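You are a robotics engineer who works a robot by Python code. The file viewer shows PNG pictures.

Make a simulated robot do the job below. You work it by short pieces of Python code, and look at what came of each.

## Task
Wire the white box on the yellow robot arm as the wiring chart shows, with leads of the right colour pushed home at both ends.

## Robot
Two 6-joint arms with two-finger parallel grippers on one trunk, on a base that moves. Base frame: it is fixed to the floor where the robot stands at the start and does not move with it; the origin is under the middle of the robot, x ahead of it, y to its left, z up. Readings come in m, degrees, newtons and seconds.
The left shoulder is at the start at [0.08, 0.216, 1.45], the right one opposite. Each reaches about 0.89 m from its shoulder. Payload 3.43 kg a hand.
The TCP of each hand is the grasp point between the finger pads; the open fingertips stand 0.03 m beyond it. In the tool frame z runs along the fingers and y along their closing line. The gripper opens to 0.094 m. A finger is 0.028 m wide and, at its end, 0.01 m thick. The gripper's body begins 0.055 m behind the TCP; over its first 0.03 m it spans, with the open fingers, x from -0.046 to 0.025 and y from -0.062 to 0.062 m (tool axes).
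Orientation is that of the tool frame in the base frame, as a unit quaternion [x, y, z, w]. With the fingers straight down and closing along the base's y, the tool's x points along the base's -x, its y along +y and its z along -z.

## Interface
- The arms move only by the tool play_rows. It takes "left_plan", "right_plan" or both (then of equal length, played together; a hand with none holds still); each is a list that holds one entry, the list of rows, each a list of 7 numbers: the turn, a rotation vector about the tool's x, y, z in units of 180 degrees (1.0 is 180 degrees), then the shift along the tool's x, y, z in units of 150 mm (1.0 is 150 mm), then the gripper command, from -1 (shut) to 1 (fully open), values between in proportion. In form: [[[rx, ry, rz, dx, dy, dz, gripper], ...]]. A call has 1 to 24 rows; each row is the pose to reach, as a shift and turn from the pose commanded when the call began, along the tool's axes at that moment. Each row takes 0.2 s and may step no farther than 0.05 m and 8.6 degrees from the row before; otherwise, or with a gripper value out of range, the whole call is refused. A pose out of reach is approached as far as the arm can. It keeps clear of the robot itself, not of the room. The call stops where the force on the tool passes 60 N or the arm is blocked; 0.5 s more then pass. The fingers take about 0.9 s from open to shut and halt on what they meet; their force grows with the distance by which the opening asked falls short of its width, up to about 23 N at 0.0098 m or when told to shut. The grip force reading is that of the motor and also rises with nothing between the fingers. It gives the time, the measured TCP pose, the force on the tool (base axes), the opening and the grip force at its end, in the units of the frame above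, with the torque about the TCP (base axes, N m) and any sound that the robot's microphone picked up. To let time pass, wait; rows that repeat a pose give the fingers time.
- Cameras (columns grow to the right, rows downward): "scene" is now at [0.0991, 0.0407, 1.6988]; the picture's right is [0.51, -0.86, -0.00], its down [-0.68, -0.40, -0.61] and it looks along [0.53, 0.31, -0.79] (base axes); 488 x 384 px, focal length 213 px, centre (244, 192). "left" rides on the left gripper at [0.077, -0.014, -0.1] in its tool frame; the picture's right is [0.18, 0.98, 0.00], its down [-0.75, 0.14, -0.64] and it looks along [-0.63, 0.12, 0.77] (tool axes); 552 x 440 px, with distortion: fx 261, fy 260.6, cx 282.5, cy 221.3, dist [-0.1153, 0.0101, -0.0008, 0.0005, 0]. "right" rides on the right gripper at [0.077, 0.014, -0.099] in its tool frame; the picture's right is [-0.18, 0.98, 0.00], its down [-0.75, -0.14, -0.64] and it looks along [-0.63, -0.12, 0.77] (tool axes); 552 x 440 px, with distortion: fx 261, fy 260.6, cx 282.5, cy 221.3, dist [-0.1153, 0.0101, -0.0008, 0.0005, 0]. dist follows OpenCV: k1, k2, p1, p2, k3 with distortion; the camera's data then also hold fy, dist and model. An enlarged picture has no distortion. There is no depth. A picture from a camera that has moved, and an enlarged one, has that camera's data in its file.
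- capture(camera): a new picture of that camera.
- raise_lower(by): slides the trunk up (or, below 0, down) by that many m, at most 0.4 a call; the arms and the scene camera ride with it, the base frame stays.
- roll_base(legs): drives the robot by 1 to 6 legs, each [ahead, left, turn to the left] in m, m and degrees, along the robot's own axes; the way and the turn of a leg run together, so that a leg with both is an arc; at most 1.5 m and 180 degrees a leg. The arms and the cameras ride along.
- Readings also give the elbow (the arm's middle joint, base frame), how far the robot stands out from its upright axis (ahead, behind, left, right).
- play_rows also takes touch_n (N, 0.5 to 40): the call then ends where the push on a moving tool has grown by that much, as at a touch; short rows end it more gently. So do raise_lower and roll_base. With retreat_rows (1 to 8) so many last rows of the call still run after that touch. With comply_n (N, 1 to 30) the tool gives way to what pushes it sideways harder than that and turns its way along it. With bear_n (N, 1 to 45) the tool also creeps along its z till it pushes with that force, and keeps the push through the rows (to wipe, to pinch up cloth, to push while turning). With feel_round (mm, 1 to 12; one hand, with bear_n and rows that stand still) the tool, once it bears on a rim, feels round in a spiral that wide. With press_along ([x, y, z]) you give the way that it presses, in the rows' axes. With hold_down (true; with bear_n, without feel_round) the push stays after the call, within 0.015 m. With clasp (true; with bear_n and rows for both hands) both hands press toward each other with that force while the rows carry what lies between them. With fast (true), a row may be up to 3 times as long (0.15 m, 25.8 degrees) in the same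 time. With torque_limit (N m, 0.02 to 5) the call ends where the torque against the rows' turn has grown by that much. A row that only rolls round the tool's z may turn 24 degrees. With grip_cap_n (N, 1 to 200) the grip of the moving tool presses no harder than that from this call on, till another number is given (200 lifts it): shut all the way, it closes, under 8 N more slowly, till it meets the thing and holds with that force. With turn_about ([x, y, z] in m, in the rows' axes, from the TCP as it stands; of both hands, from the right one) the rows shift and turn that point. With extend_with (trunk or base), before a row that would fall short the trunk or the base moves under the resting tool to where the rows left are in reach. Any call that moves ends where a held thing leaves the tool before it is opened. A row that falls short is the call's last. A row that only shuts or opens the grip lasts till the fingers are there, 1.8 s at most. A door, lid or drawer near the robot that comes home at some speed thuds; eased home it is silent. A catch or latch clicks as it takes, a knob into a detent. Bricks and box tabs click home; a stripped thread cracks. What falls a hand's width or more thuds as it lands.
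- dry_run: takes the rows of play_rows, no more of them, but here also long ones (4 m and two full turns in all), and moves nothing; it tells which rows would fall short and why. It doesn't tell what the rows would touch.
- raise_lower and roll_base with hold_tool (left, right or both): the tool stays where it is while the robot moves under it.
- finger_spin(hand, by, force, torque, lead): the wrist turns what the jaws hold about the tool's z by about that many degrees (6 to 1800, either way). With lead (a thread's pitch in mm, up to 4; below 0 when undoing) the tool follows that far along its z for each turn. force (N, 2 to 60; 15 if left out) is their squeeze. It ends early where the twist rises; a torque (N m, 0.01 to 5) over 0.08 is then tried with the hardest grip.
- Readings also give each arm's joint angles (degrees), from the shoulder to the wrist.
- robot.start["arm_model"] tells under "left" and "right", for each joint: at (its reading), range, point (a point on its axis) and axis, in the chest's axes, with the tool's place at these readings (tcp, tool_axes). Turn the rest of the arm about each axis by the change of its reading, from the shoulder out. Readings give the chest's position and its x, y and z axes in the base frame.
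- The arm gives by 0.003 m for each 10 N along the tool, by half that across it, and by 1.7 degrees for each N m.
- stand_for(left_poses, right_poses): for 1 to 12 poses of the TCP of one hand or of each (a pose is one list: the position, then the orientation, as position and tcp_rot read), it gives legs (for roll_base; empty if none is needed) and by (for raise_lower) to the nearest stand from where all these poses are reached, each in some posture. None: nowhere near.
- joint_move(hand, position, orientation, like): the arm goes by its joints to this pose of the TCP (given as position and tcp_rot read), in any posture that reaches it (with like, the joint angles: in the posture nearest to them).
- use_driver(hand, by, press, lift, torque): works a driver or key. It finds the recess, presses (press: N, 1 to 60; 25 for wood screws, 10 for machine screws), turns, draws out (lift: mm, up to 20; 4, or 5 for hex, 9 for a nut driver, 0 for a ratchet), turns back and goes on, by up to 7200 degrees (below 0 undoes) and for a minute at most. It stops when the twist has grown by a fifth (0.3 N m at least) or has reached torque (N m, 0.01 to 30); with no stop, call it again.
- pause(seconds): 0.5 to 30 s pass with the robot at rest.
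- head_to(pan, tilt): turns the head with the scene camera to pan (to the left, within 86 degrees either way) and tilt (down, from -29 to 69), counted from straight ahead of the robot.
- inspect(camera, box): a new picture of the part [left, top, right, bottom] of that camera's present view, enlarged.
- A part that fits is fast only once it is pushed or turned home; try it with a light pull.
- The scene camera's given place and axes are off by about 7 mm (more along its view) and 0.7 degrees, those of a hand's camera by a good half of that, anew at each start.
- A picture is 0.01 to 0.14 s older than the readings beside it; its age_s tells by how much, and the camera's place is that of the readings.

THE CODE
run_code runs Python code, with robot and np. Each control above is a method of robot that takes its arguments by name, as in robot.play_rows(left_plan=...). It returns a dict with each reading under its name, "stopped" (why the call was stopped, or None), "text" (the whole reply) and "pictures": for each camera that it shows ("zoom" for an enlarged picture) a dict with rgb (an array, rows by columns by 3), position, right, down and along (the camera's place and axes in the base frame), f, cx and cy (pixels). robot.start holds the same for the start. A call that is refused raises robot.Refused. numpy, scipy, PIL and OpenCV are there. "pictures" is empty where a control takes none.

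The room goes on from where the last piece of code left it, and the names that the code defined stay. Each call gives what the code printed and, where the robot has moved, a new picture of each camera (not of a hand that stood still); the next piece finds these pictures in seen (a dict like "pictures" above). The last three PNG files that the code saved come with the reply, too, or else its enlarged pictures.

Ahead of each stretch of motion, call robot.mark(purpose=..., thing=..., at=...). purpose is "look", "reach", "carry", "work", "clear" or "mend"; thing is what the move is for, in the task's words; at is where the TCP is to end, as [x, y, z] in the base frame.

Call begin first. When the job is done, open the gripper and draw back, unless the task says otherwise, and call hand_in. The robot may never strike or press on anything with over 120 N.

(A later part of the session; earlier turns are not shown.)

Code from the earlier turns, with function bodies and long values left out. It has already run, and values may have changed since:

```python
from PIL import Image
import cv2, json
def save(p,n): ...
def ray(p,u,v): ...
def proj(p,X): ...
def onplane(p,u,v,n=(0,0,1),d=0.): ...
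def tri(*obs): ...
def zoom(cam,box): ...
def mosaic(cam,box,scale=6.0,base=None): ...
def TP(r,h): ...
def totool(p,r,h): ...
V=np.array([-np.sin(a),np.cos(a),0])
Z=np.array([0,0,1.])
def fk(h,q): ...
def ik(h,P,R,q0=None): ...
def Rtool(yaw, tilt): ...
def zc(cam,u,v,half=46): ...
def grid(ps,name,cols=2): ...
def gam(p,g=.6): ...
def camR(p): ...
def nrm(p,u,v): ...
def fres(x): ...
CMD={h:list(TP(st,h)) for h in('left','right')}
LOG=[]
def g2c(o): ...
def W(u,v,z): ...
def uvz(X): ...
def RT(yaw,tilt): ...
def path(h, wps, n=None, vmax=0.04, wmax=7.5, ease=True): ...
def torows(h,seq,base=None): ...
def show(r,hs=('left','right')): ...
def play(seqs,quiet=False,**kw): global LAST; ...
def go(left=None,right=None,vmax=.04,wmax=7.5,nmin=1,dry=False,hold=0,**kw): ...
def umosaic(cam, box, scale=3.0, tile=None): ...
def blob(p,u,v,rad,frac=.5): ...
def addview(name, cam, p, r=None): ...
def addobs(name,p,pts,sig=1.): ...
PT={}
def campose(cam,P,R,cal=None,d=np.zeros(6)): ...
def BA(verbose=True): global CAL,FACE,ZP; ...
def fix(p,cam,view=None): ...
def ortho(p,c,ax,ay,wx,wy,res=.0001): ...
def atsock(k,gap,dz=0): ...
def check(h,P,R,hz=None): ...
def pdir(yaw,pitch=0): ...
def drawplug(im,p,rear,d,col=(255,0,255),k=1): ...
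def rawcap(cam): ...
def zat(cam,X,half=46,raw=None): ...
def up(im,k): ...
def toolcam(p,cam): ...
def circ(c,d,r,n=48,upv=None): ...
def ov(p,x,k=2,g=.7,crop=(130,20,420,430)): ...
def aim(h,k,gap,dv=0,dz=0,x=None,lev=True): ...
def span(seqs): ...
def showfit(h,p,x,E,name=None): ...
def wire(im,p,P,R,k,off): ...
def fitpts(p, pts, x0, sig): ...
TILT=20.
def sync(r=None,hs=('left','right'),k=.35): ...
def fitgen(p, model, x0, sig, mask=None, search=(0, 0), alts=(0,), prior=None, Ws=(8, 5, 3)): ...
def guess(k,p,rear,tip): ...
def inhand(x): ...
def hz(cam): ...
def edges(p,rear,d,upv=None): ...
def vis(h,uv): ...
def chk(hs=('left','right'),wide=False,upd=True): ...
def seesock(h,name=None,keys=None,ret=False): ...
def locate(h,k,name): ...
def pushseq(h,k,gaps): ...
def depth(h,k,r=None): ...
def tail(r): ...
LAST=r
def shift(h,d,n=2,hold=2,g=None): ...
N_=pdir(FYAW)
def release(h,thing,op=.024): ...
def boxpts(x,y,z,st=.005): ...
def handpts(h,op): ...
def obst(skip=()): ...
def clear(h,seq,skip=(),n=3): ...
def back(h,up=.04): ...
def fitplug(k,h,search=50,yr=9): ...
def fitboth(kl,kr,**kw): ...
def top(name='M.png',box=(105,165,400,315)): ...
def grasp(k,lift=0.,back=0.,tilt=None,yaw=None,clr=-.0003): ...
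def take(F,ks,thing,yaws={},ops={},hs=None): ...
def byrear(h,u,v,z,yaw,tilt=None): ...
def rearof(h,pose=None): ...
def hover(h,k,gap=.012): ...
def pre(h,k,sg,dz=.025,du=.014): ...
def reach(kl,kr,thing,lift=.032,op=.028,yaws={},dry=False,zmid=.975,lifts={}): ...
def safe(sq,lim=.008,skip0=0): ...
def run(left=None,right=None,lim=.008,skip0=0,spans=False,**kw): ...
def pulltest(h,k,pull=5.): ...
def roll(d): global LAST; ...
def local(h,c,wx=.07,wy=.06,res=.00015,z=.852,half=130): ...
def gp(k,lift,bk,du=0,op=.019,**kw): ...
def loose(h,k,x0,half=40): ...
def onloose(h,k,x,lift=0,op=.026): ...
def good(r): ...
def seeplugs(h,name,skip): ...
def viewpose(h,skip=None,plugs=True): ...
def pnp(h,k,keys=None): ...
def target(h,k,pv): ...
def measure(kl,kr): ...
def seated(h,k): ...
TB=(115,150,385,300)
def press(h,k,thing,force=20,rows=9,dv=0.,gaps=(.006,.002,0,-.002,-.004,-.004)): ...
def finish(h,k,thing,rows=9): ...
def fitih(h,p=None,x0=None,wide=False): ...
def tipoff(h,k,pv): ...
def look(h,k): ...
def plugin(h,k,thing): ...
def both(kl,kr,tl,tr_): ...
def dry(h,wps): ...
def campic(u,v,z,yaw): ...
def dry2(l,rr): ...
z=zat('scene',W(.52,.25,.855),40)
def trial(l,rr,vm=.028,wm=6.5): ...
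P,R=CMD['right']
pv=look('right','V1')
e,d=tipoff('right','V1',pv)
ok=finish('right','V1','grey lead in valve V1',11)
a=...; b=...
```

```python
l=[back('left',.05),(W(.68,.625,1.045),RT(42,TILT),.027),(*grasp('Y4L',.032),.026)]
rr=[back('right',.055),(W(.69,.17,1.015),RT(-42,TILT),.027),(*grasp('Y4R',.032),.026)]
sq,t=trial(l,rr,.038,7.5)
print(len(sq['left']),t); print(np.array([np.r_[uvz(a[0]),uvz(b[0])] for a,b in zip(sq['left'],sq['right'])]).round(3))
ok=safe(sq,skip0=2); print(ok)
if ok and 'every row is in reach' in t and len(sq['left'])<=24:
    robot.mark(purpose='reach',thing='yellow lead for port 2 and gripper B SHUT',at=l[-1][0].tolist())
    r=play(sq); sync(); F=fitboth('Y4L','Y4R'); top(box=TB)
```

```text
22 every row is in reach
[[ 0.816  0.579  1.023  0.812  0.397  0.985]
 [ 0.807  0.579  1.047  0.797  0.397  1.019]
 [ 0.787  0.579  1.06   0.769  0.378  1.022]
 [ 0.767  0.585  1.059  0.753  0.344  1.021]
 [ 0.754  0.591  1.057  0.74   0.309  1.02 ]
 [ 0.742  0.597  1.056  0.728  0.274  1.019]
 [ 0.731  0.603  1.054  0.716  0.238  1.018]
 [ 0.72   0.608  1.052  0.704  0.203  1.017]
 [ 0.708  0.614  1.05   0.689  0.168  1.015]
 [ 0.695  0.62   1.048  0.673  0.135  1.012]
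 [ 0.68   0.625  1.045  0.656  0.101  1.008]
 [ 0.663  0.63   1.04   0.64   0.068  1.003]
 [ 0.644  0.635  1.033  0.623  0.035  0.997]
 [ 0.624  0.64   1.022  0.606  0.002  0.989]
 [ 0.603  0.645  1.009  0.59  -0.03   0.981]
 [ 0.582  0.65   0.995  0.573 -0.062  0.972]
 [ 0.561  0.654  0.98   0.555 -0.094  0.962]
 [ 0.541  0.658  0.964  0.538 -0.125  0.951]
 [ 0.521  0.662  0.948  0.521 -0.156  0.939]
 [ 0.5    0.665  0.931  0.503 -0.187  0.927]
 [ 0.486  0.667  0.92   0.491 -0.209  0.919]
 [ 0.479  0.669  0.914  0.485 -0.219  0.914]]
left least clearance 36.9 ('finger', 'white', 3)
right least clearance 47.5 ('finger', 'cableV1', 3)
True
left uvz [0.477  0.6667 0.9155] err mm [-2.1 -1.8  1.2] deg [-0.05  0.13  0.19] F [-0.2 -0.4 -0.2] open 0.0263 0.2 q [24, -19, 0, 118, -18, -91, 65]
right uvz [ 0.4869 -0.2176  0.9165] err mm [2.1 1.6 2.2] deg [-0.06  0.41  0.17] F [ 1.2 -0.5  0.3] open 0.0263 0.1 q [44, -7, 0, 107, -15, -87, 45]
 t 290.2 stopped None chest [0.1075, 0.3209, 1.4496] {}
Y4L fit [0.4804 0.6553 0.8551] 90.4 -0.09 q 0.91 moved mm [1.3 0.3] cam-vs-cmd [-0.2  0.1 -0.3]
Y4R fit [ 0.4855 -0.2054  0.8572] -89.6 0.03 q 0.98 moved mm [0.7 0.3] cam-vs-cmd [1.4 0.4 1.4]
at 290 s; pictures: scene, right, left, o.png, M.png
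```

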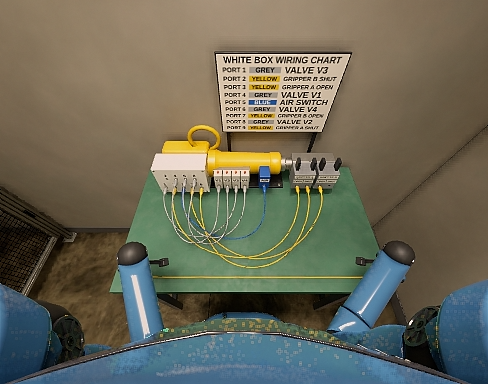

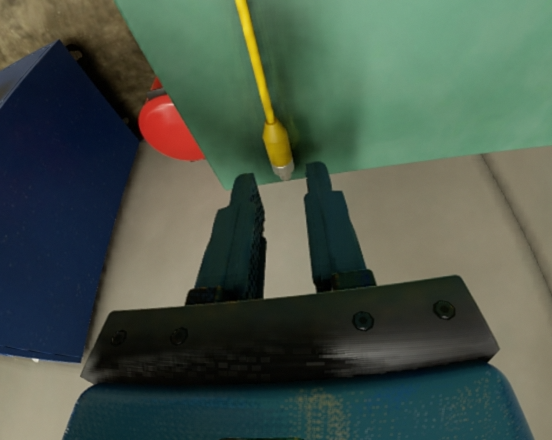

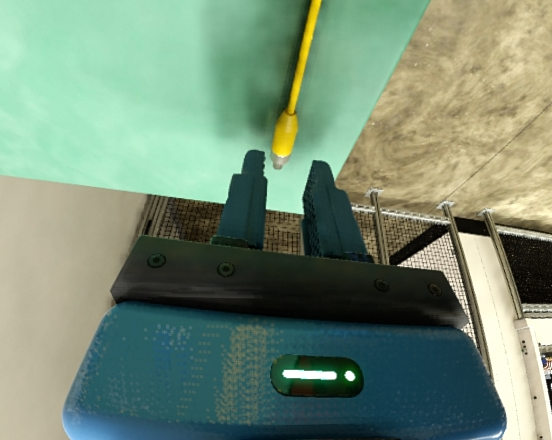

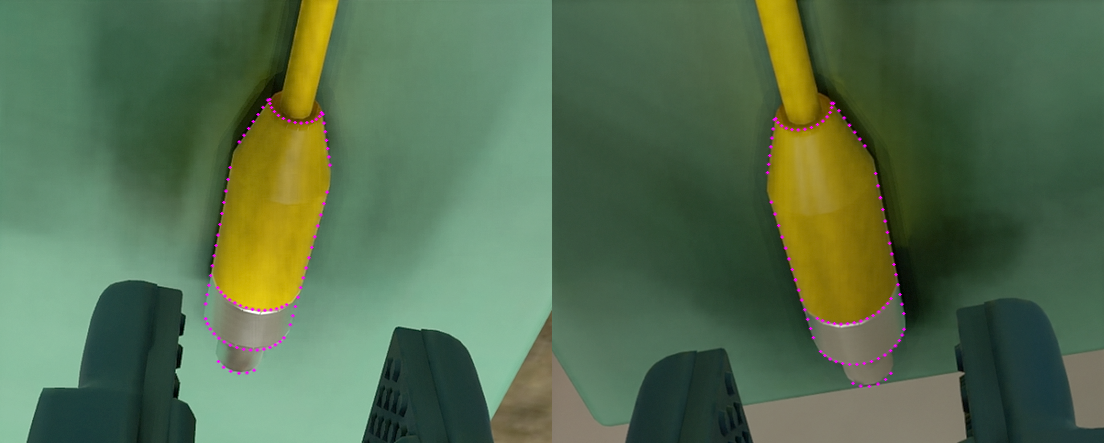

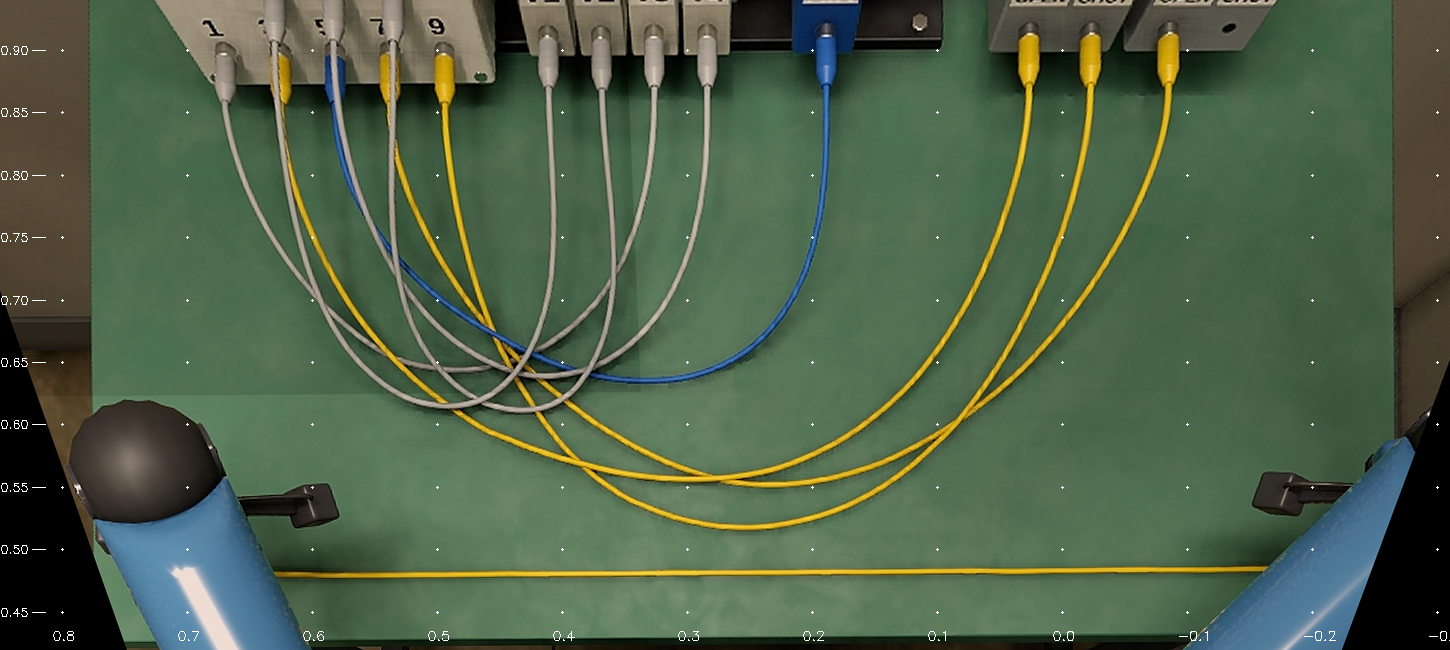

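```python
r=take(F,{'left':'Y4L','right':'Y4R'},'yellow lead for port 2 and gripper B SHUT'); print(good(r))
print(rearof('left'),rearof('right'))
l=[byrear('left',.49,.652,.93,86),byrear('left',.585,.655,1.02,66),byrear('left',.705,.642,1.04,30),pre('left','2',1,.025,.016),hover('left','2')]
rr=[byrear('right',.495,-.196,.93,-86),byrear('right',.585,-.17,1.01,-66),byrear('right',.705,-.122,1.02,-30),pre('right','BS',-1,.04,.012),hover('right','BS')]
sq,t=trial(l,rr); print(len(sq['left']),t,span(sq)); print(np.array([np.r_[rearof('left',a),rearof('right',b)] for a,b in zip(sq['left'],sq['right'])]).round(3))
print(safe(sq))
for h in sq: clear(h,sq[h],n=5)
clear('right',[(*aim('right','BS',-.01),.024)],n=5);clear('left',[(*aim('left','2',-.01),.024)],n=5)
```

```text
left clearance [(('body', 'cable1'), np.float64(237.2), 5)]
right clearance [(('cam', 'cableBO'), np.float64(246.8), 5)]
left uvz [0.4796 0.668  0.8848] err mm [-0.7 -0.8  2.5] deg [ 0.46  0.25 -0.22] F [0.6 0.5 0.2] open 0.0131 22.9 q [23, -18, 0, 112, -19, -86, 67]
right uvz [ 0.484  -0.2188  0.8836] err mm [-1.5  0.2  1.3] deg [ 0.08  0.06 -0.11] F [-2.9  0.2  5.5] open 0.0137 22.5 q [45, -7, 0, 102, -14, -81, 46]
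 t 293.3 stopped None chest [0.1069, 0.3197, 1.4509] {}
left in hand mm [-0.91 -0.42  2.16] deg [ 0.22 -1.52] q 0.94
right in hand mm [-1.03 -0.27  2.25] deg [-0.11  0.41] q 0.82
True
[0.4809 0.6544 0.8568] [ 0.4852 -0.2044  0.8562]
21 every row is in reach [0.857 0.854 0.849 0.845 0.841 0.837 0.832 0.827 0.819 0.809 0.799 0.788 0.777 0.766 0.756 0.745 0.734 0.722 0.713 0.71  0.709]
[[ 0.481  0.654  0.87   0.486 -0.203  0.87 ]
 [ 0.484  0.653  0.896  0.488 -0.201  0.896]
 [ 0.488  0.652  0.922  0.493 -0.197  0.922]
 [ 0.497  0.652  0.946  0.502 -0.193  0.946]
 [ 0.511  0.653  0.968  0.518 -0.188  0.967]
 [ 0.529  0.653  0.986  0.536 -0.183  0.984]
 [ 0.55   0.654  1.002  0.557 -0.178  0.999]
 [ 0.571  0.655  1.015  0.579 -0.172  1.009]
 [ 0.595  0.655  1.023  0.603 -0.164  1.013]
 [ 0.618  0.654  1.029  0.625 -0.155  1.015]
 [ 0.639  0.652  1.033  0.646 -0.146  1.017]
 [ 0.659  0.649  1.036  0.666 -0.138  1.019]
 [ 0.679  0.646  1.039  0.685 -0.13   1.02 ]
 [ 0.697  0.643  1.04   0.704 -0.122  1.02 ]
 [ 0.713  0.64   1.04   0.722 -0.115  1.018]
 [ 0.727  0.636  1.036  0.738 -0.109  1.012]
 [ 0.74   0.631  1.031  0.754 -0.102  1.003]
 [ 0.753  0.625  1.022  0.771 -0.096  0.989]
 [ 0.771  0.619  1.008  0.784 -0.092  0.966]
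 [ 0.781  0.617  0.993  0.789 -0.091  0.948]
 [ 0.786  0.617  0.984  0.79  -0.091  0.939]]
left least clearance 16.5 ('finger', 'plug4', 21)
right least clearance 18.9 ('finger', 'plugBO', 21)
True
left clearance [(('finger', 'plug4'), np.float64(16.5), 21), (('finger', 'cable4'), np.float64(16.8), 21), (('finger', 'white'), np.float64(24.4), 21), (('block', 'white'), np.float64(42.3), 21), (('finger', 'plug1'), np.float64(46.8), 21)]
right clearance [(('finger', 'plugBO'), np.float64(18.9), 21), (('finger', 'cableBO'), np.float64(20.2), 21), (('finger', 'grip'), np.float64(23.1), 21), (('block', 'grip'), np.float64(29.9), 21), (('block', 'jaws'), np.float64(32.3), 21)]
right clearance [(('finger', 'grip'), np.float64(1.1), 1), (('block', 'jaws'), np.float64(10.3), 1), (('finger', 'plugBO'), np.float64(11.3), 1), (('finger', 'cableBO'), np.float64(16.7), 1), (('block', 'grip'), np.float64(19.3), 1)]
left clearance [(('finger', 'white'), np.float64(2.4), 1), (('finger', 'plug4'), np.float64(8.2), 1), (('finger', 'cable4'), np.float64(13.9), 1), (('block', 'white'), np.float64(32.4), 1), (('body', 'white'), np.float64(33.8), 1)]
at 293 s; pictures: scene, right, left, o.png
```

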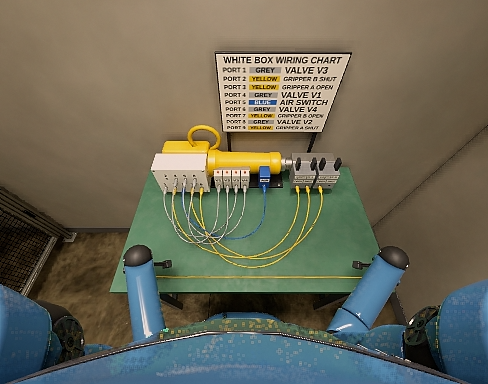

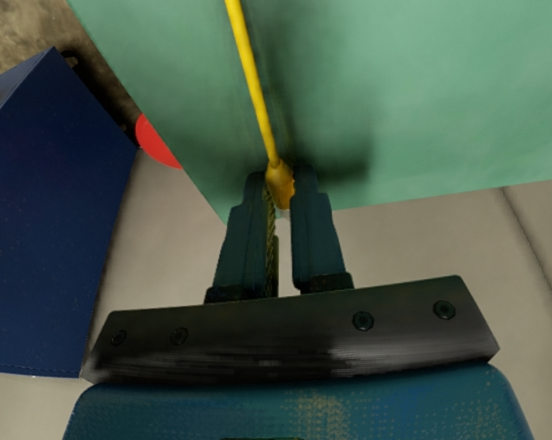

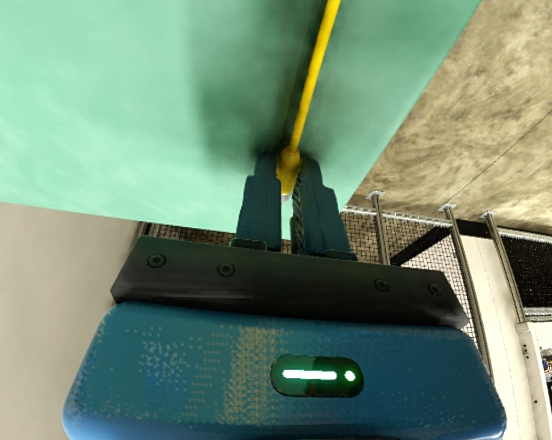

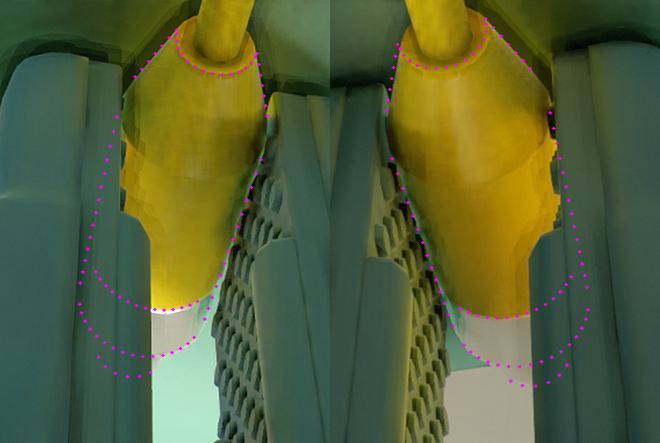

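```python
robot.mark(purpose='carry',thing='yellow lead for port 2 and gripper B SHUT',at=l[-1][0].tolist())
r=play(sq); print(r['stopped'],good(r))
if not r['stopped'] and good(r): out=measure('2','BS')
```

```text
left uvz [0.8012 0.6151 1.0101] err mm [ 1.7 -2.1 -0.1] deg [-0.03  0.17  0.07] F [-0.7  1.  -0.6] open 0.0131 23.2 q [14, 22, 0, 88, 5, -89, -13]
right uvz [ 0.8037 -0.0921  0.9653] err mm [-1.3 -1.7 -0. ] deg [-0.06 -0.01 -0.18] F [ 0.5  0.5 -0.7] open 0.0137 22.5 q [19, 24, 0, 76, 6, -82, -19]
 t 298.6 stopped None chest [0.1089, 0.3207, 1.4497] {}
None True
left in hand mm [-0.65 -0.38  2.09] deg [ 0.27 -0.97] q 0.88
right in hand mm [-0.4   0.06  2.25] deg [-0.14  0.36] q 0.85
  L79 plug 4 off v,z mm [ 0.13 -0.7 ] [-0.1  0.6] q 0.88
  L79 plug 5 off v,z mm [ 0.07 -1.41] [-0.4  0.3] q 0.65
  L79 plug 6 off v,z mm [ 0.2  -0.07] [0.3 0.9] q 0.76
  L79 plug 8 off v,z mm [ 0.16 -0.37] [0.8 2.1] q 0.82
left 2 tip - socket mm [-9.86 -1.83 -0.04] yaw 0.05 pitch 0.56 view-cmd [ 1.1 -1.9 -0.3]
left 2 target arc: n 19 off v,z mm [ 0.02 -0.43]
  R81 plug AS off v,z mm [-0.87  0.27] [0.2 1.1] q 0.84
  R81 plug BO off v,z mm [-1.03  0.41] [0.4 0.6] q 0.89
right BS tip - socket mm [-13.18  -1.59  -1.71] yaw -0.26 pitch 0.01 view-cmd [-2.6 -1.6 -1.7]
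right BS target not seen
at 299 s; pictures: scene, right, left, o.png
```

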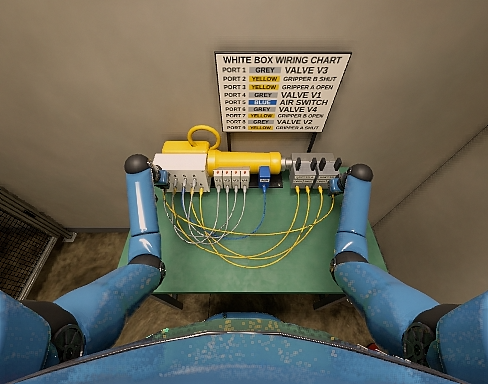

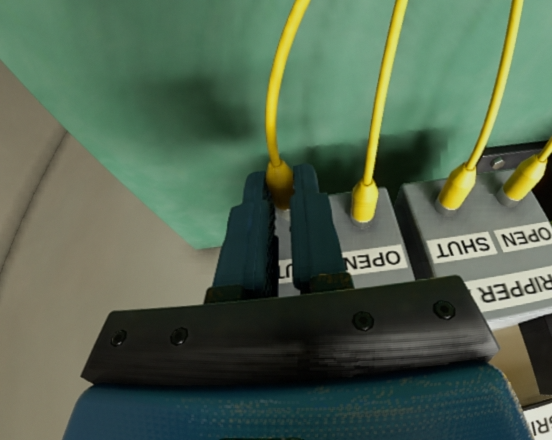

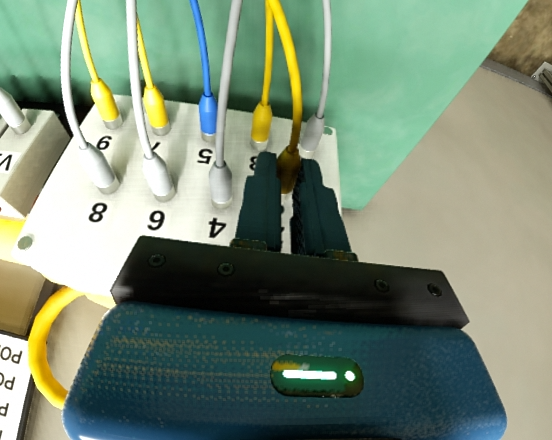

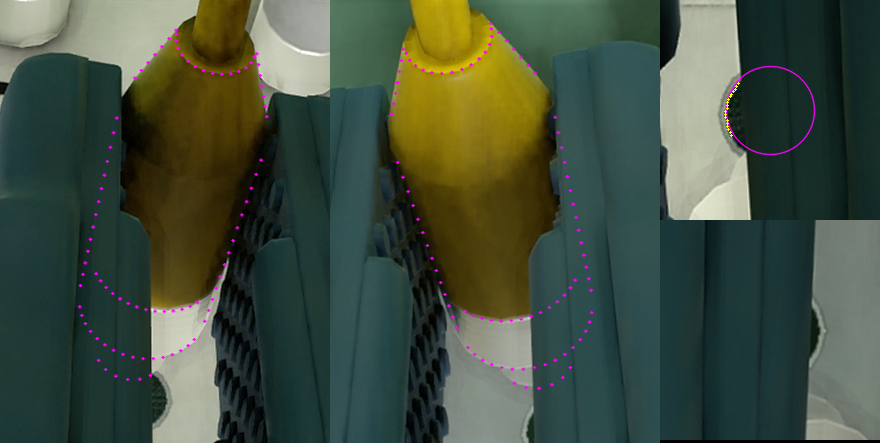

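```python
ok=plugin('left','2','yellow lead in port 2'); print(ok)
if ok:
    a=seated('left','2')
    h,k='right','BS'
    chk([h]); CMD[h]=list(look(h,k)); robot.mark(purpose='work',thing='yellow lead in gripper B SHUT',at=aim(h,k,-.01)[0].tolist())
    play({h:[(*aim(h,k,g),0.) for g in(.007,.0045,.0035)]},quiet=True)
    pv=look(h,k); e,d=tipoff(h,k,pv); CMD[h]=list(pv); print(uvz(e)*1000,d*1000,depth(h,k))
    b=gam(zat('right',PT['BS']-N_*.005,22),.75)['rgb']; tt=target(h,k,pv)[1]
    Image.fromarray(np.hstack([*a,b[:443],np.pad(tt,((0,443-tt.shape[0]),(0,0),(0,0)))])).save('o.png')
```

```text
left in hand mm [-0.63 -0.39  2.09] deg [ 0.25 -0.95] q 0.9
  L83 plug 4 off v,z mm [ 0.13 -0.71] [-0.1  0.6] q 0.86
  L83 plug 5 off v,z mm [ 0.04 -1.47] [-0.5  0.2] q 0.65
  L83 plug 6 off v,z mm [ 0.21 -0.06] [0.3 0.8] q 0.75
  L83 plug 8 off v,z mm [ 0.22 -0.34] [1.1 2.3] q 0.8
left 2 tip - socket mm [-9.87 -1.86 -0.01] yaw 0.02 pitch 0.59 view-cmd [ 1.1 -1.9 -0.3]
left 2 target arc: n 19 off v,z mm [ 0.02 -0.43]
  L85 plug 4 off v,z mm [ 0.91 -0.45] [-0.1  0.5] q 0.85
  L85 plug 5 off v,z mm [ 0.92 -0.5 ] [-0.3  1.5] q 0.66
  L85 plug 6 off v,z mm [0.91 0.04] [0.2 0.7] q 0.78
  L85 plug 8 off v,z mm [ 0.93 -0.08] [0.8 2. ] q 0.76
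left 2 tip - socket mm [-3.26 -0.15  0.63] yaw 0.07 pitch 0.07 view-cmd [-0.5 -0.2  0.6]
left 2 target not seen
left uvz [0.8196 0.6176 1.0126] err mm [0. 0. 0.] deg [0. 0. 0.] F [-20.1  -1.5   2.5] open 0.0131 22.5 q [13, 26, 0, 81, 4, -89, -12]
 t 302.0 stopped None chest [0.1055, 0.318, 1.4503] {'heard': 'snap'}
 moment [-0.15, 0.42, 0.0] depth [8.3 0.5 1.5]
left uvz [0.819  0.6174 1.011 ] err mm [13.2 -0.1 -1.6] deg [ 0.26 -1.68  0.09] F [ 6.6  1.6 -0.4] open 0.0131 23.0 q [13, 24, 0, 84, 5, -88, -12]
 t 303.3 stopped None chest [0.1099, 0.3207, 1.4488] {}
 moment [0.06, -0.1, 0.03] depth [8.5 0.5 1. ]
left uvz [0.8193 0.6162 1.0098] err mm [10.4 -1.3 -2.8] deg [ 0.09 -1.19  0.04] F [-0.1  0.6  0.5] open 0.0245 0.0 q [13, 25, 0, 84, 4, -88, -12]
 t 304.5 stopped None chest [0.1096, 0.3203, 1.4497] {}
True
  L87 plug 1 off v,z mm [-0.   -0.41] [-0.1 -2.2] q 0.87
  L87 plug 3 off v,z mm [ 0.06 -0.3 ] [-0.1  0.4] q 0.92
  L87 plug 4 off v,z mm [ 0.17 -0.17] [-0.1  0.5] q 0.87
  L87 plug 5 off v,z mm [ 0.06 -0.37] [-0.7  0.3] q 0.73
  L87 plug 6 off v,z mm [0.32 0.35] [0.1 0.6] q 0.76
  L87 plug 7 off v,z mm [0.21 0.26] [0.1 0.9] q 0.88
  L87 plug 8 off v,z mm [0.44 0.28] [0.6 2.1] q 0.77
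left 2 nut face vs panel mm [-0.15 -0.12 -0.28] [0.1 1.1] q 0.85
right in hand mm [-0.39  0.01  2.23] deg [-0.16  0.34] q 0.78
  R89 plug AS off v,z mm [-0.84  0.3 ] [0.2 1.2] q 0.84
  R89 plug BO off v,z mm [-1.07  0.47] [0.4 0.5] q 0.87
right BS tip - socket mm [-13.18  -1.34  -1.61] yaw -0.28 pitch -0.02 view-cmd [-2.6 -1.3 -1.6]
right BS target not seen
  R91 plug AS off v,z mm [-1.18 -0.9 ] [-0.1  1.4] q 0.89
  R91 plug BO off v,z mm [-1.51 -0.64] [0.3 1.5] q 0.88
right BS tip - socket mm [-2.56  0.61  0.41] yaw 0.24 pitch -0.09 view-cmd [0.2 0.5 0.5]
right BS target arc: n 14 off v,z mm [-0.46 -0.26]
[-0.0053  0.9003  0.5676] -2.559123666065738 [-1.2  1.9  0.4]
right BS target arc: n 14 off v,z mm [-0.19 -0.1 ]
at 305 s; pictures: scene, right, left, o.png
```

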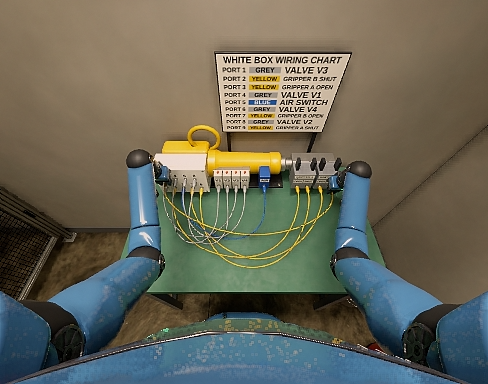

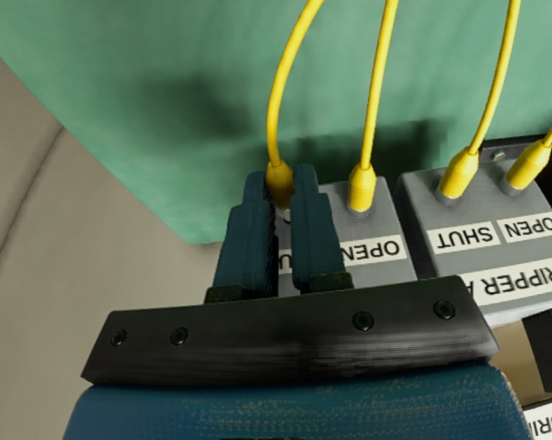

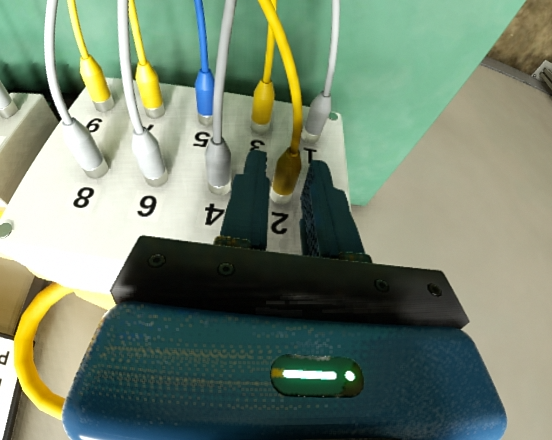

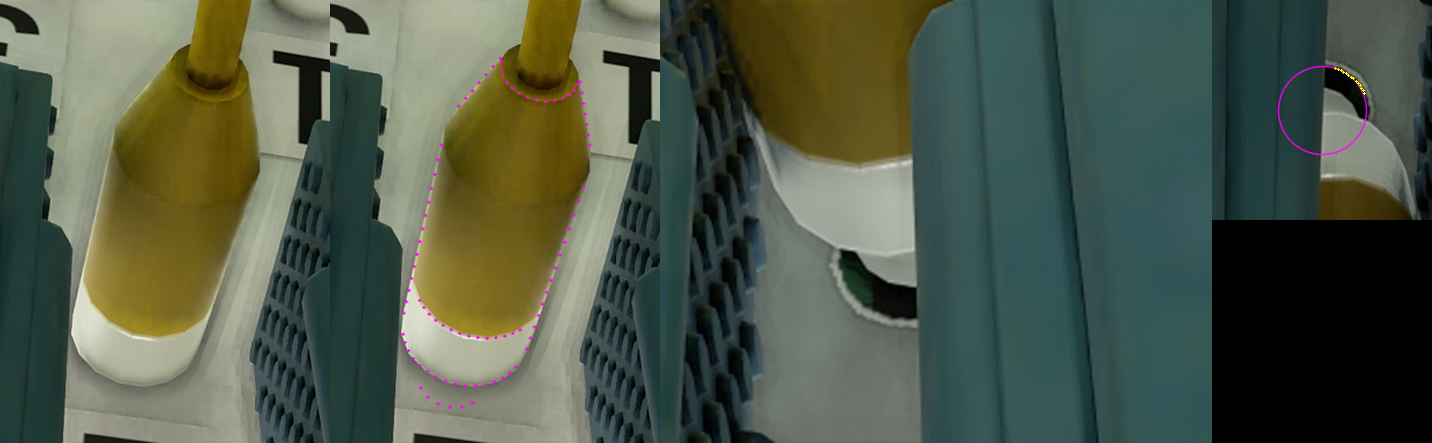

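```python
P,R=CMD['right']; c=-V*.0009-Z*.0002
play({'right':[(P+c+N_*.0003,R,0.),(P+c+N_*.0012,R,0.)]},quiet=True)
ok=finish('right','BS','yellow lead in gripper B SHUT',11); print(ok)
if ok:
    b=seated('right','BS'); Image.fromarray(np.hstack(b)).save('o.png')
```

```text
right uvz [ 0.8279 -0.09    0.9652] err mm [0. 0. 0.] deg [0. 0. 0.] F [-19.2   1.    2.4] open 0.0137 22.7 q [18, 30, 0, 68, 6, -80, -19]
 t 308.4 stopped None chest [0.1039, 0.3199, 1.4502] {'heard': 'snap'}
 moment [-0.05, 0.28, 0.03] depth [11.9  0.8 -0.7]
right uvz [ 0.8283 -0.0901  0.9657] err mm [13.6 -0.   0.5] deg [-0.17 -1.38  0.11] F [ 5.9 -0.5  0.1] open 0.0137 23.4 q [18, 28, 0, 71, 6, -80, -19]
 t 309.5 stopped None chest [0.1097, 0.3211, 1.4492] {}
 moment [0.02, -0.09, -0.06] depth [12.9  0.7  0.6]
right uvz [ 0.8281 -0.0904  0.966 ] err mm [10.3 -0.4  0.8] deg [-0.33 -0.78  0.07] F [0.1 0.1 0.4] open 0.0235 0.1 q [18, 28, 0, 70, 6, -80, -19]
 t 310.7 stopped None chest [0.108, 0.3203, 1.4506] {}
True
  R93 plug AS off v,z mm [-0.67 -0.09] [-0.1  1.4] q 0.87
  R93 plug BO off v,z mm [-0.8   0.08] [0.2 1.5] q 0.92
right BS nut face vs panel mm [-0.63 -0.19  0.35] [ 0.2 -0.2] q 0.85
at 311 s; pictures: scene, right, o.png
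```

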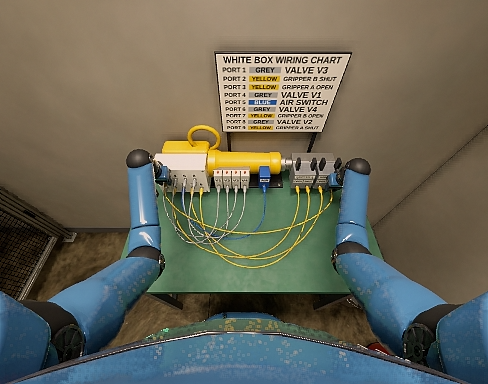

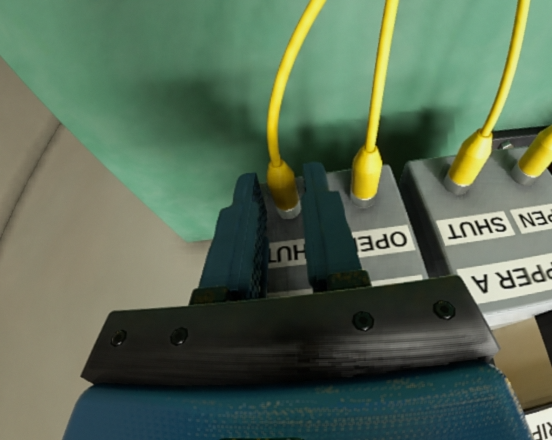

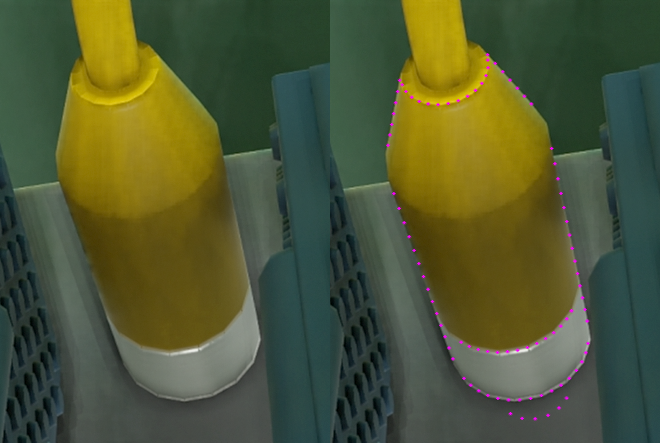

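```python
def tile(cam,k,half=24,sz=(330,265)):
    z=gam(zat(cam,PT[k]-N_*.008,half),.75)['rgb']; im=cv2.resize(z,sz,interpolation=cv2.INTER_AREA).copy(); cv2.putText(im,k,(6,24),0,.8,(255,0,0),2); return im
ims=[]
for cam,ks in(('left',['1','2','3','4','5','6','7','8','9','V1']),('right',['BS','BO','AS','AO'])):
    for k in ks:
        try: ims.append(tile(cam,k))
        except Exception as e: print(k,e); ims.append(np.zeros((265,330,3),np.uint8))
while len(ims)%5: ims.append(np.zeros((265,330,3),np.uint8))
Image.fromarray(np.vstack([np.hstack(ims[i:i+5]) for i in range(0,len(ims),5)])).save('o.png')
```

```text
at 311 s; pictures: o.png
```

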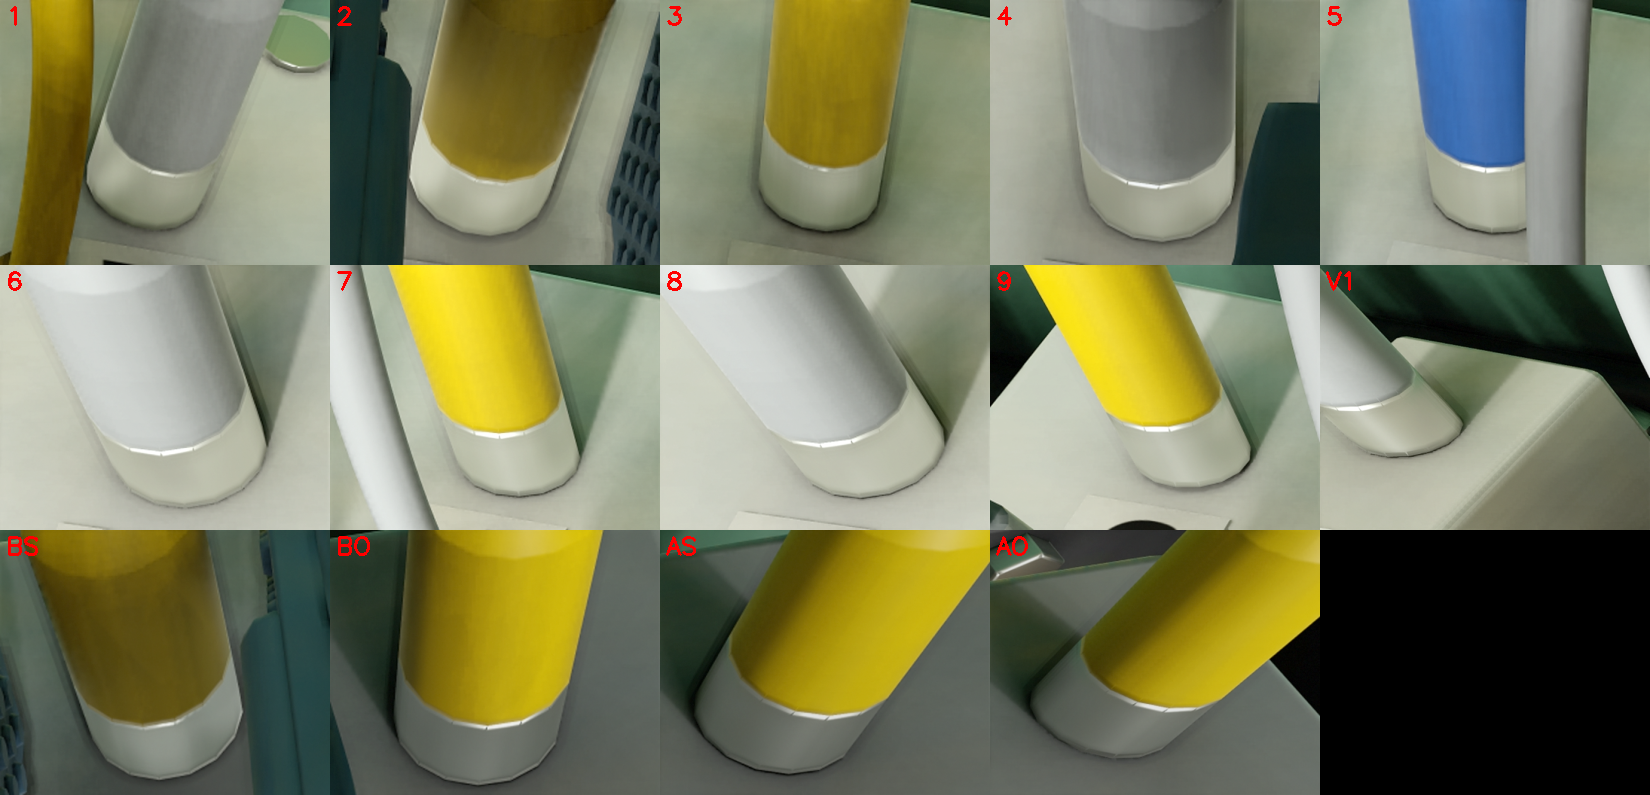

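```python
l=[back('left',.05),(W(.66,.64,1.11),RT(0,TILT),.07)]
rr=[back('right',.05),(W(.66,-.11,1.09),RT(0,TILT),.07)]
sq,t=trial(l,rr,.035,7); print(len(sq['left']),t)
assert safe(sq,skip0=2) and 'every row is in reach' in t
robot.mark(purpose='clear',thing='the wired white box',at=l[-1][0].tolist())
r=play(sq)
top(box=TB)
z=robot.inspect(camera='scene',box=[205,45,360,140])['pictures']['zoom']; Image.fromarray(z['rgb']).resize((1100,int(1100*z['rgb'].shape[0]/z['rgb'].shape[1])),Image.LANCZOS).save('c.png')
a=[robot.inspect(camera='scene',box=b)['pictures']['zoom']['rgb'] for b in([145,150,215,205],[208,150,278,205],[280,150,350,205])]
Image.fromarray(np.hstack(a)).save('o.png')
```

```text
8 left hand would fall short: row 7, 8 (row 7: joint 5 at its end (1 is at the shoulder); short by 0.012 m and 0.0 degrees; the last pose is in reach with the trunk moved by 0.05 m; with extend_with the robot looks for a place from which the rows are in reach)
left least clearance 47.0 ('finger', 'white', 3)
right least clearance 45.2 ('finger', 'grip', 3)
Traceback (most recent call last):
  File "code128", line 4, in <module>
    assert safe(sq,skip0=2) and 'every row is in reach' in t
           ^^^^^^^^^^^^^^^^^^^^^^^^^^^^^^^^^^^^^^^^^^^^^^^^^
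AssertionError
at 311 s; pictures: scene
```

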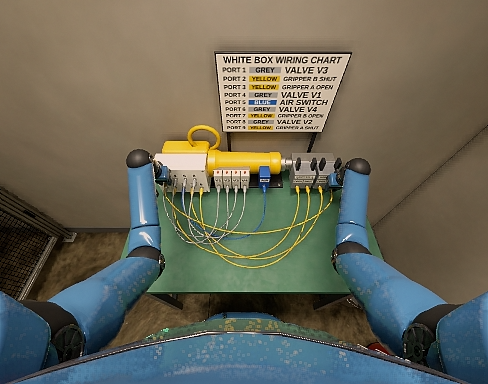

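```python
l=[back('left',.05),(W(.67,.67,1.095),RT(0,32),.07)]
rr=[back('right',.05),(W(.67,-.13,1.07),RT(0,32),.07)]
sq,t=trial(l,rr,.035,7); print(len(sq['left']),t)
assert safe(sq,skip0=2) and 'every row is in reach' in t
robot.mark(purpose='clear',thing='the wired white box',at=l[-1][0].tolist())
r=play(sq)
top(box=TB)
z=robot.inspect(camera='scene',box=[205,45,360,140])['pictures']['zoom']; Image.fromarray(z['rgb']).resize((1100,int(1100*z['rgb'].shape[0]/z['rgb'].shape[1])),Image.LANCZOS).save('c.png')
a=[robot.inspect(camera='scene',box=b)['pictures']['zoom']['rgb'] for b in([145,150,215,205],[208,150,278,205],[280,150,350,205])]
Image.fromarray(np.hstack(a)).save('o.png')
```

```text
8 every row is in reach
left least clearance 46.0 ('finger', 'white', 3)
right least clearance 42.6 ('finger', 'grip', 3)
left uvz [0.6706 0.6712 1.0978] err mm [0.6 1.2 2.8] deg [ 0.11  0.08 -0.19] F [-0.3 -0.9  0.2] open 0.0705 0.0 q [29, 7, 0, 123, 15, -102, -22]
right uvz [ 0.6697 -0.1307  1.0684] err mm [-0.3 -0.7 -1.6] deg [ 0.45 -0.07 -0.21] F [ 0.7 -0.4  1.4] open 0.0702 0.1 q [34, 6, 0, 118, 18, -97, -27]
 t 312.7 stopped None chest [0.1079, 0.3202, 1.4506] {}
at 313 s; pictures: scene, right, left, M.png, c.png, o.png
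```

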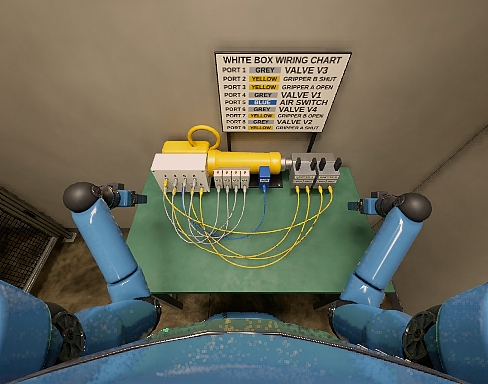

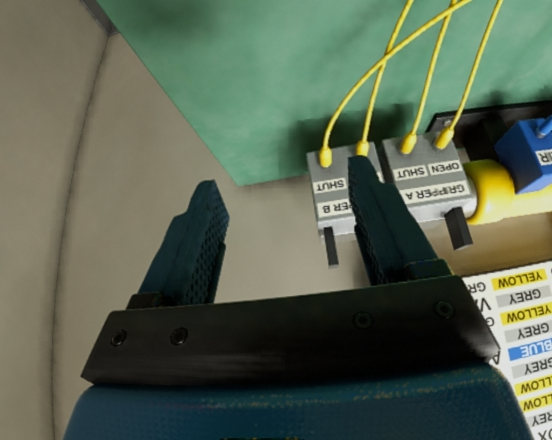

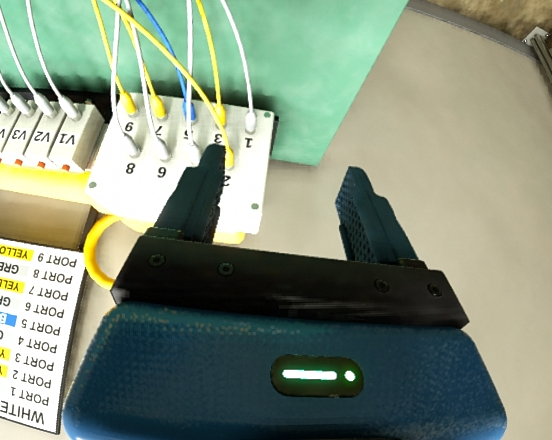

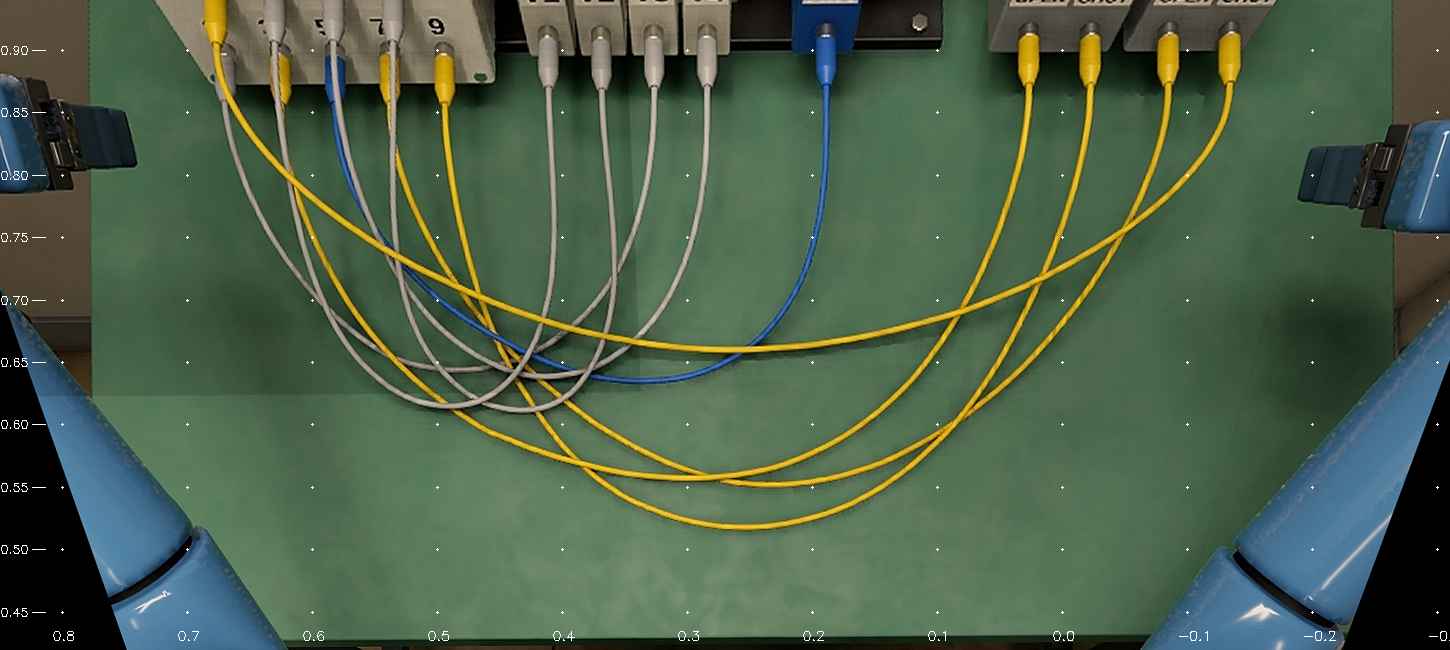

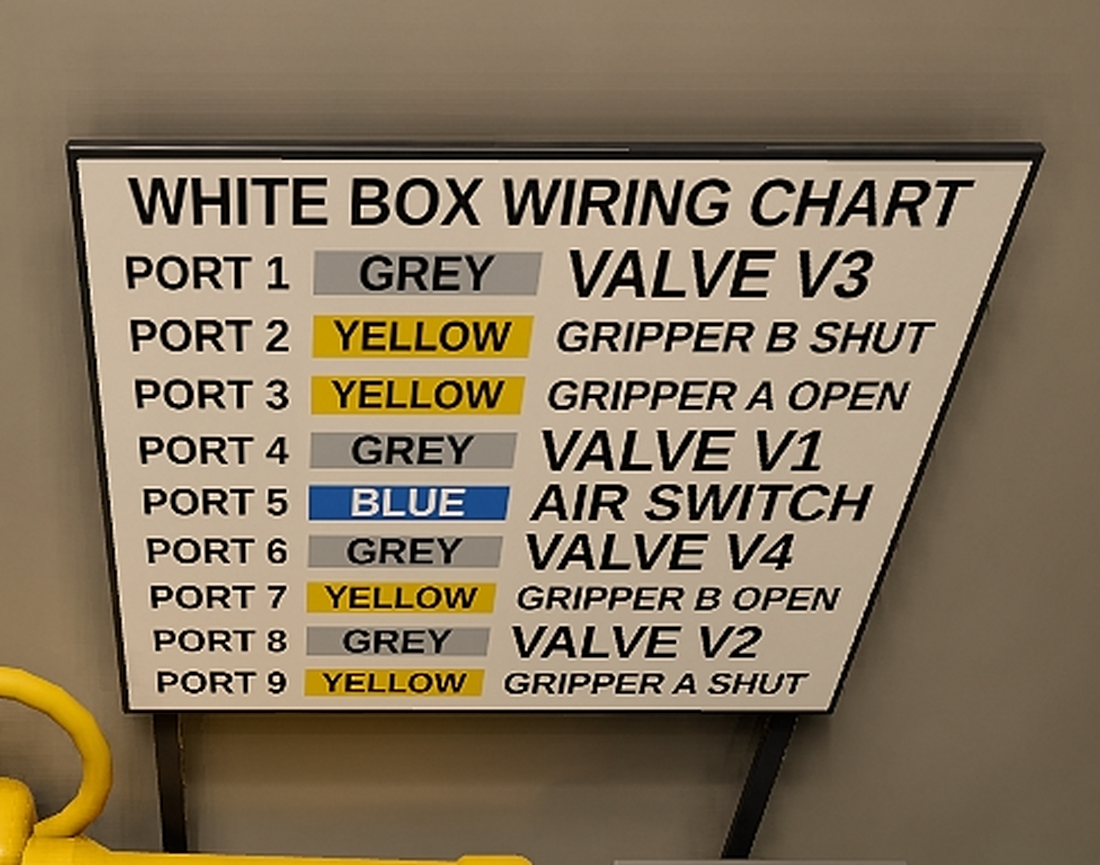

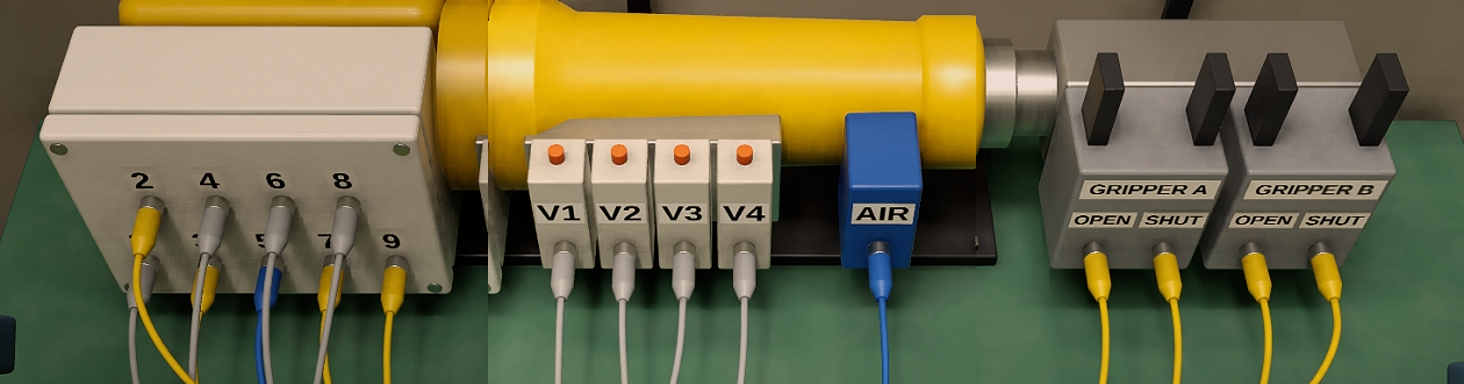

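```python
ims=[]
for cam,k in [('left','V1'),('left','V2'),('left','V3'),('right','AIR'),('right','AO')]+[('scene',k) for k in('V1','V2','V3','V4','AIR')]:
    try: ims.append(tile(cam,k,half=16 if cam!='scene' else 9))
    except Exception as e: print(k,e); ims.append(np.zeros((265,330,3),np.uint8))
Image.fromarray(np.vstack([np.hstack(ims[i:i+5]) for i in range(0,len(ims),5)])).save('o.png')
print([ (i,t[t.find('heard')-10:t.find('heard')+40]) for i,t in enumerate(LOG) if 'heard' in t][-12:])
```

```text
[(64, '.1, 54.0]\nheard: snap\nstops so far: 1'), (71, '.1, 54.0]\nheard: snap\nstops so far: 1'), (80, '.1, 54.0]\nheard: snap\nstops so far: 1'), (84, '.1, 54.0]\nheard: snap\nstops so far: 1'), (95, '.1, 54.0]\nheard: snap\nstops so far: 1'), (100, '.1, 54.0]\nheard: snap\nstops so far: 1'), (116, '.1, 54.0]\nheard: snap\nstops so far: 1'), (121, '.1, 54.0]\nheard: snap\nstops so far: 1'), (129, '.1, 54.0]\nheard: snap\nstops so far: 1'), (135, '.1, 54.0]\nheard: snap\nstops so far: 1'), (142, '.1, 54.0]\nheard: snap\nstops so far: 1'), (147, '.1, 54.0]\nheard: snap\nstops so far: 1')]
at 313 s; pictures: o.png
```

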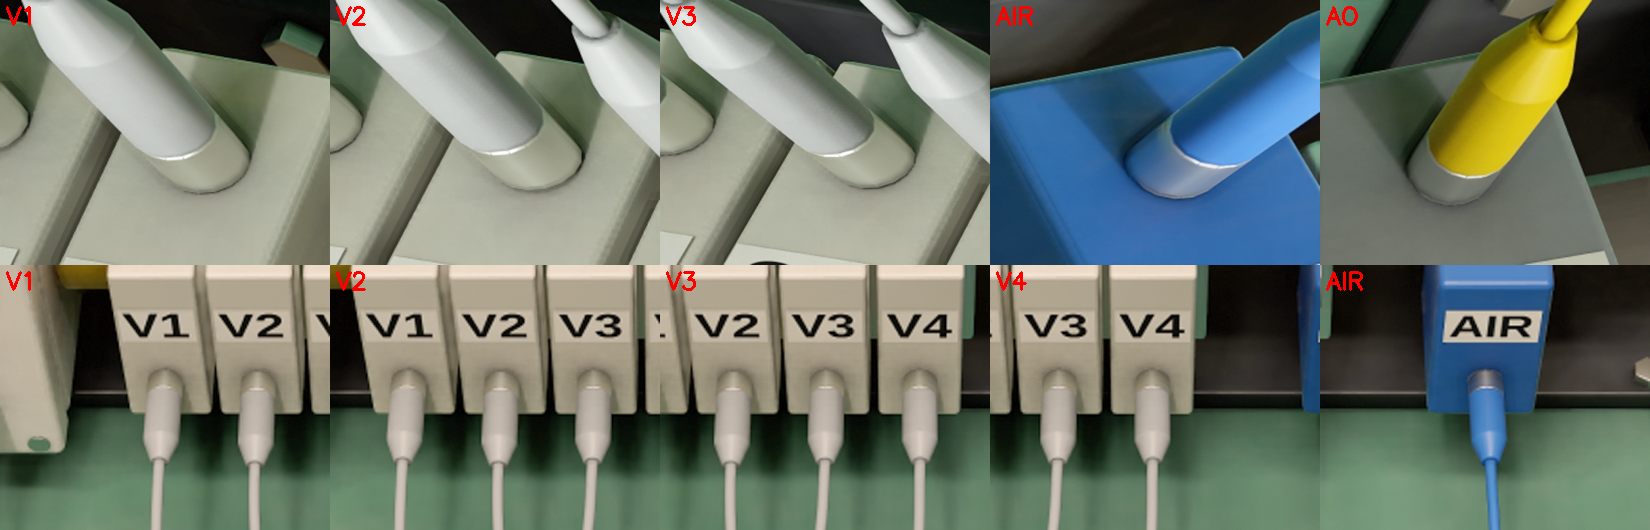

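Request:
hand_in()

```text
Handed in.
```

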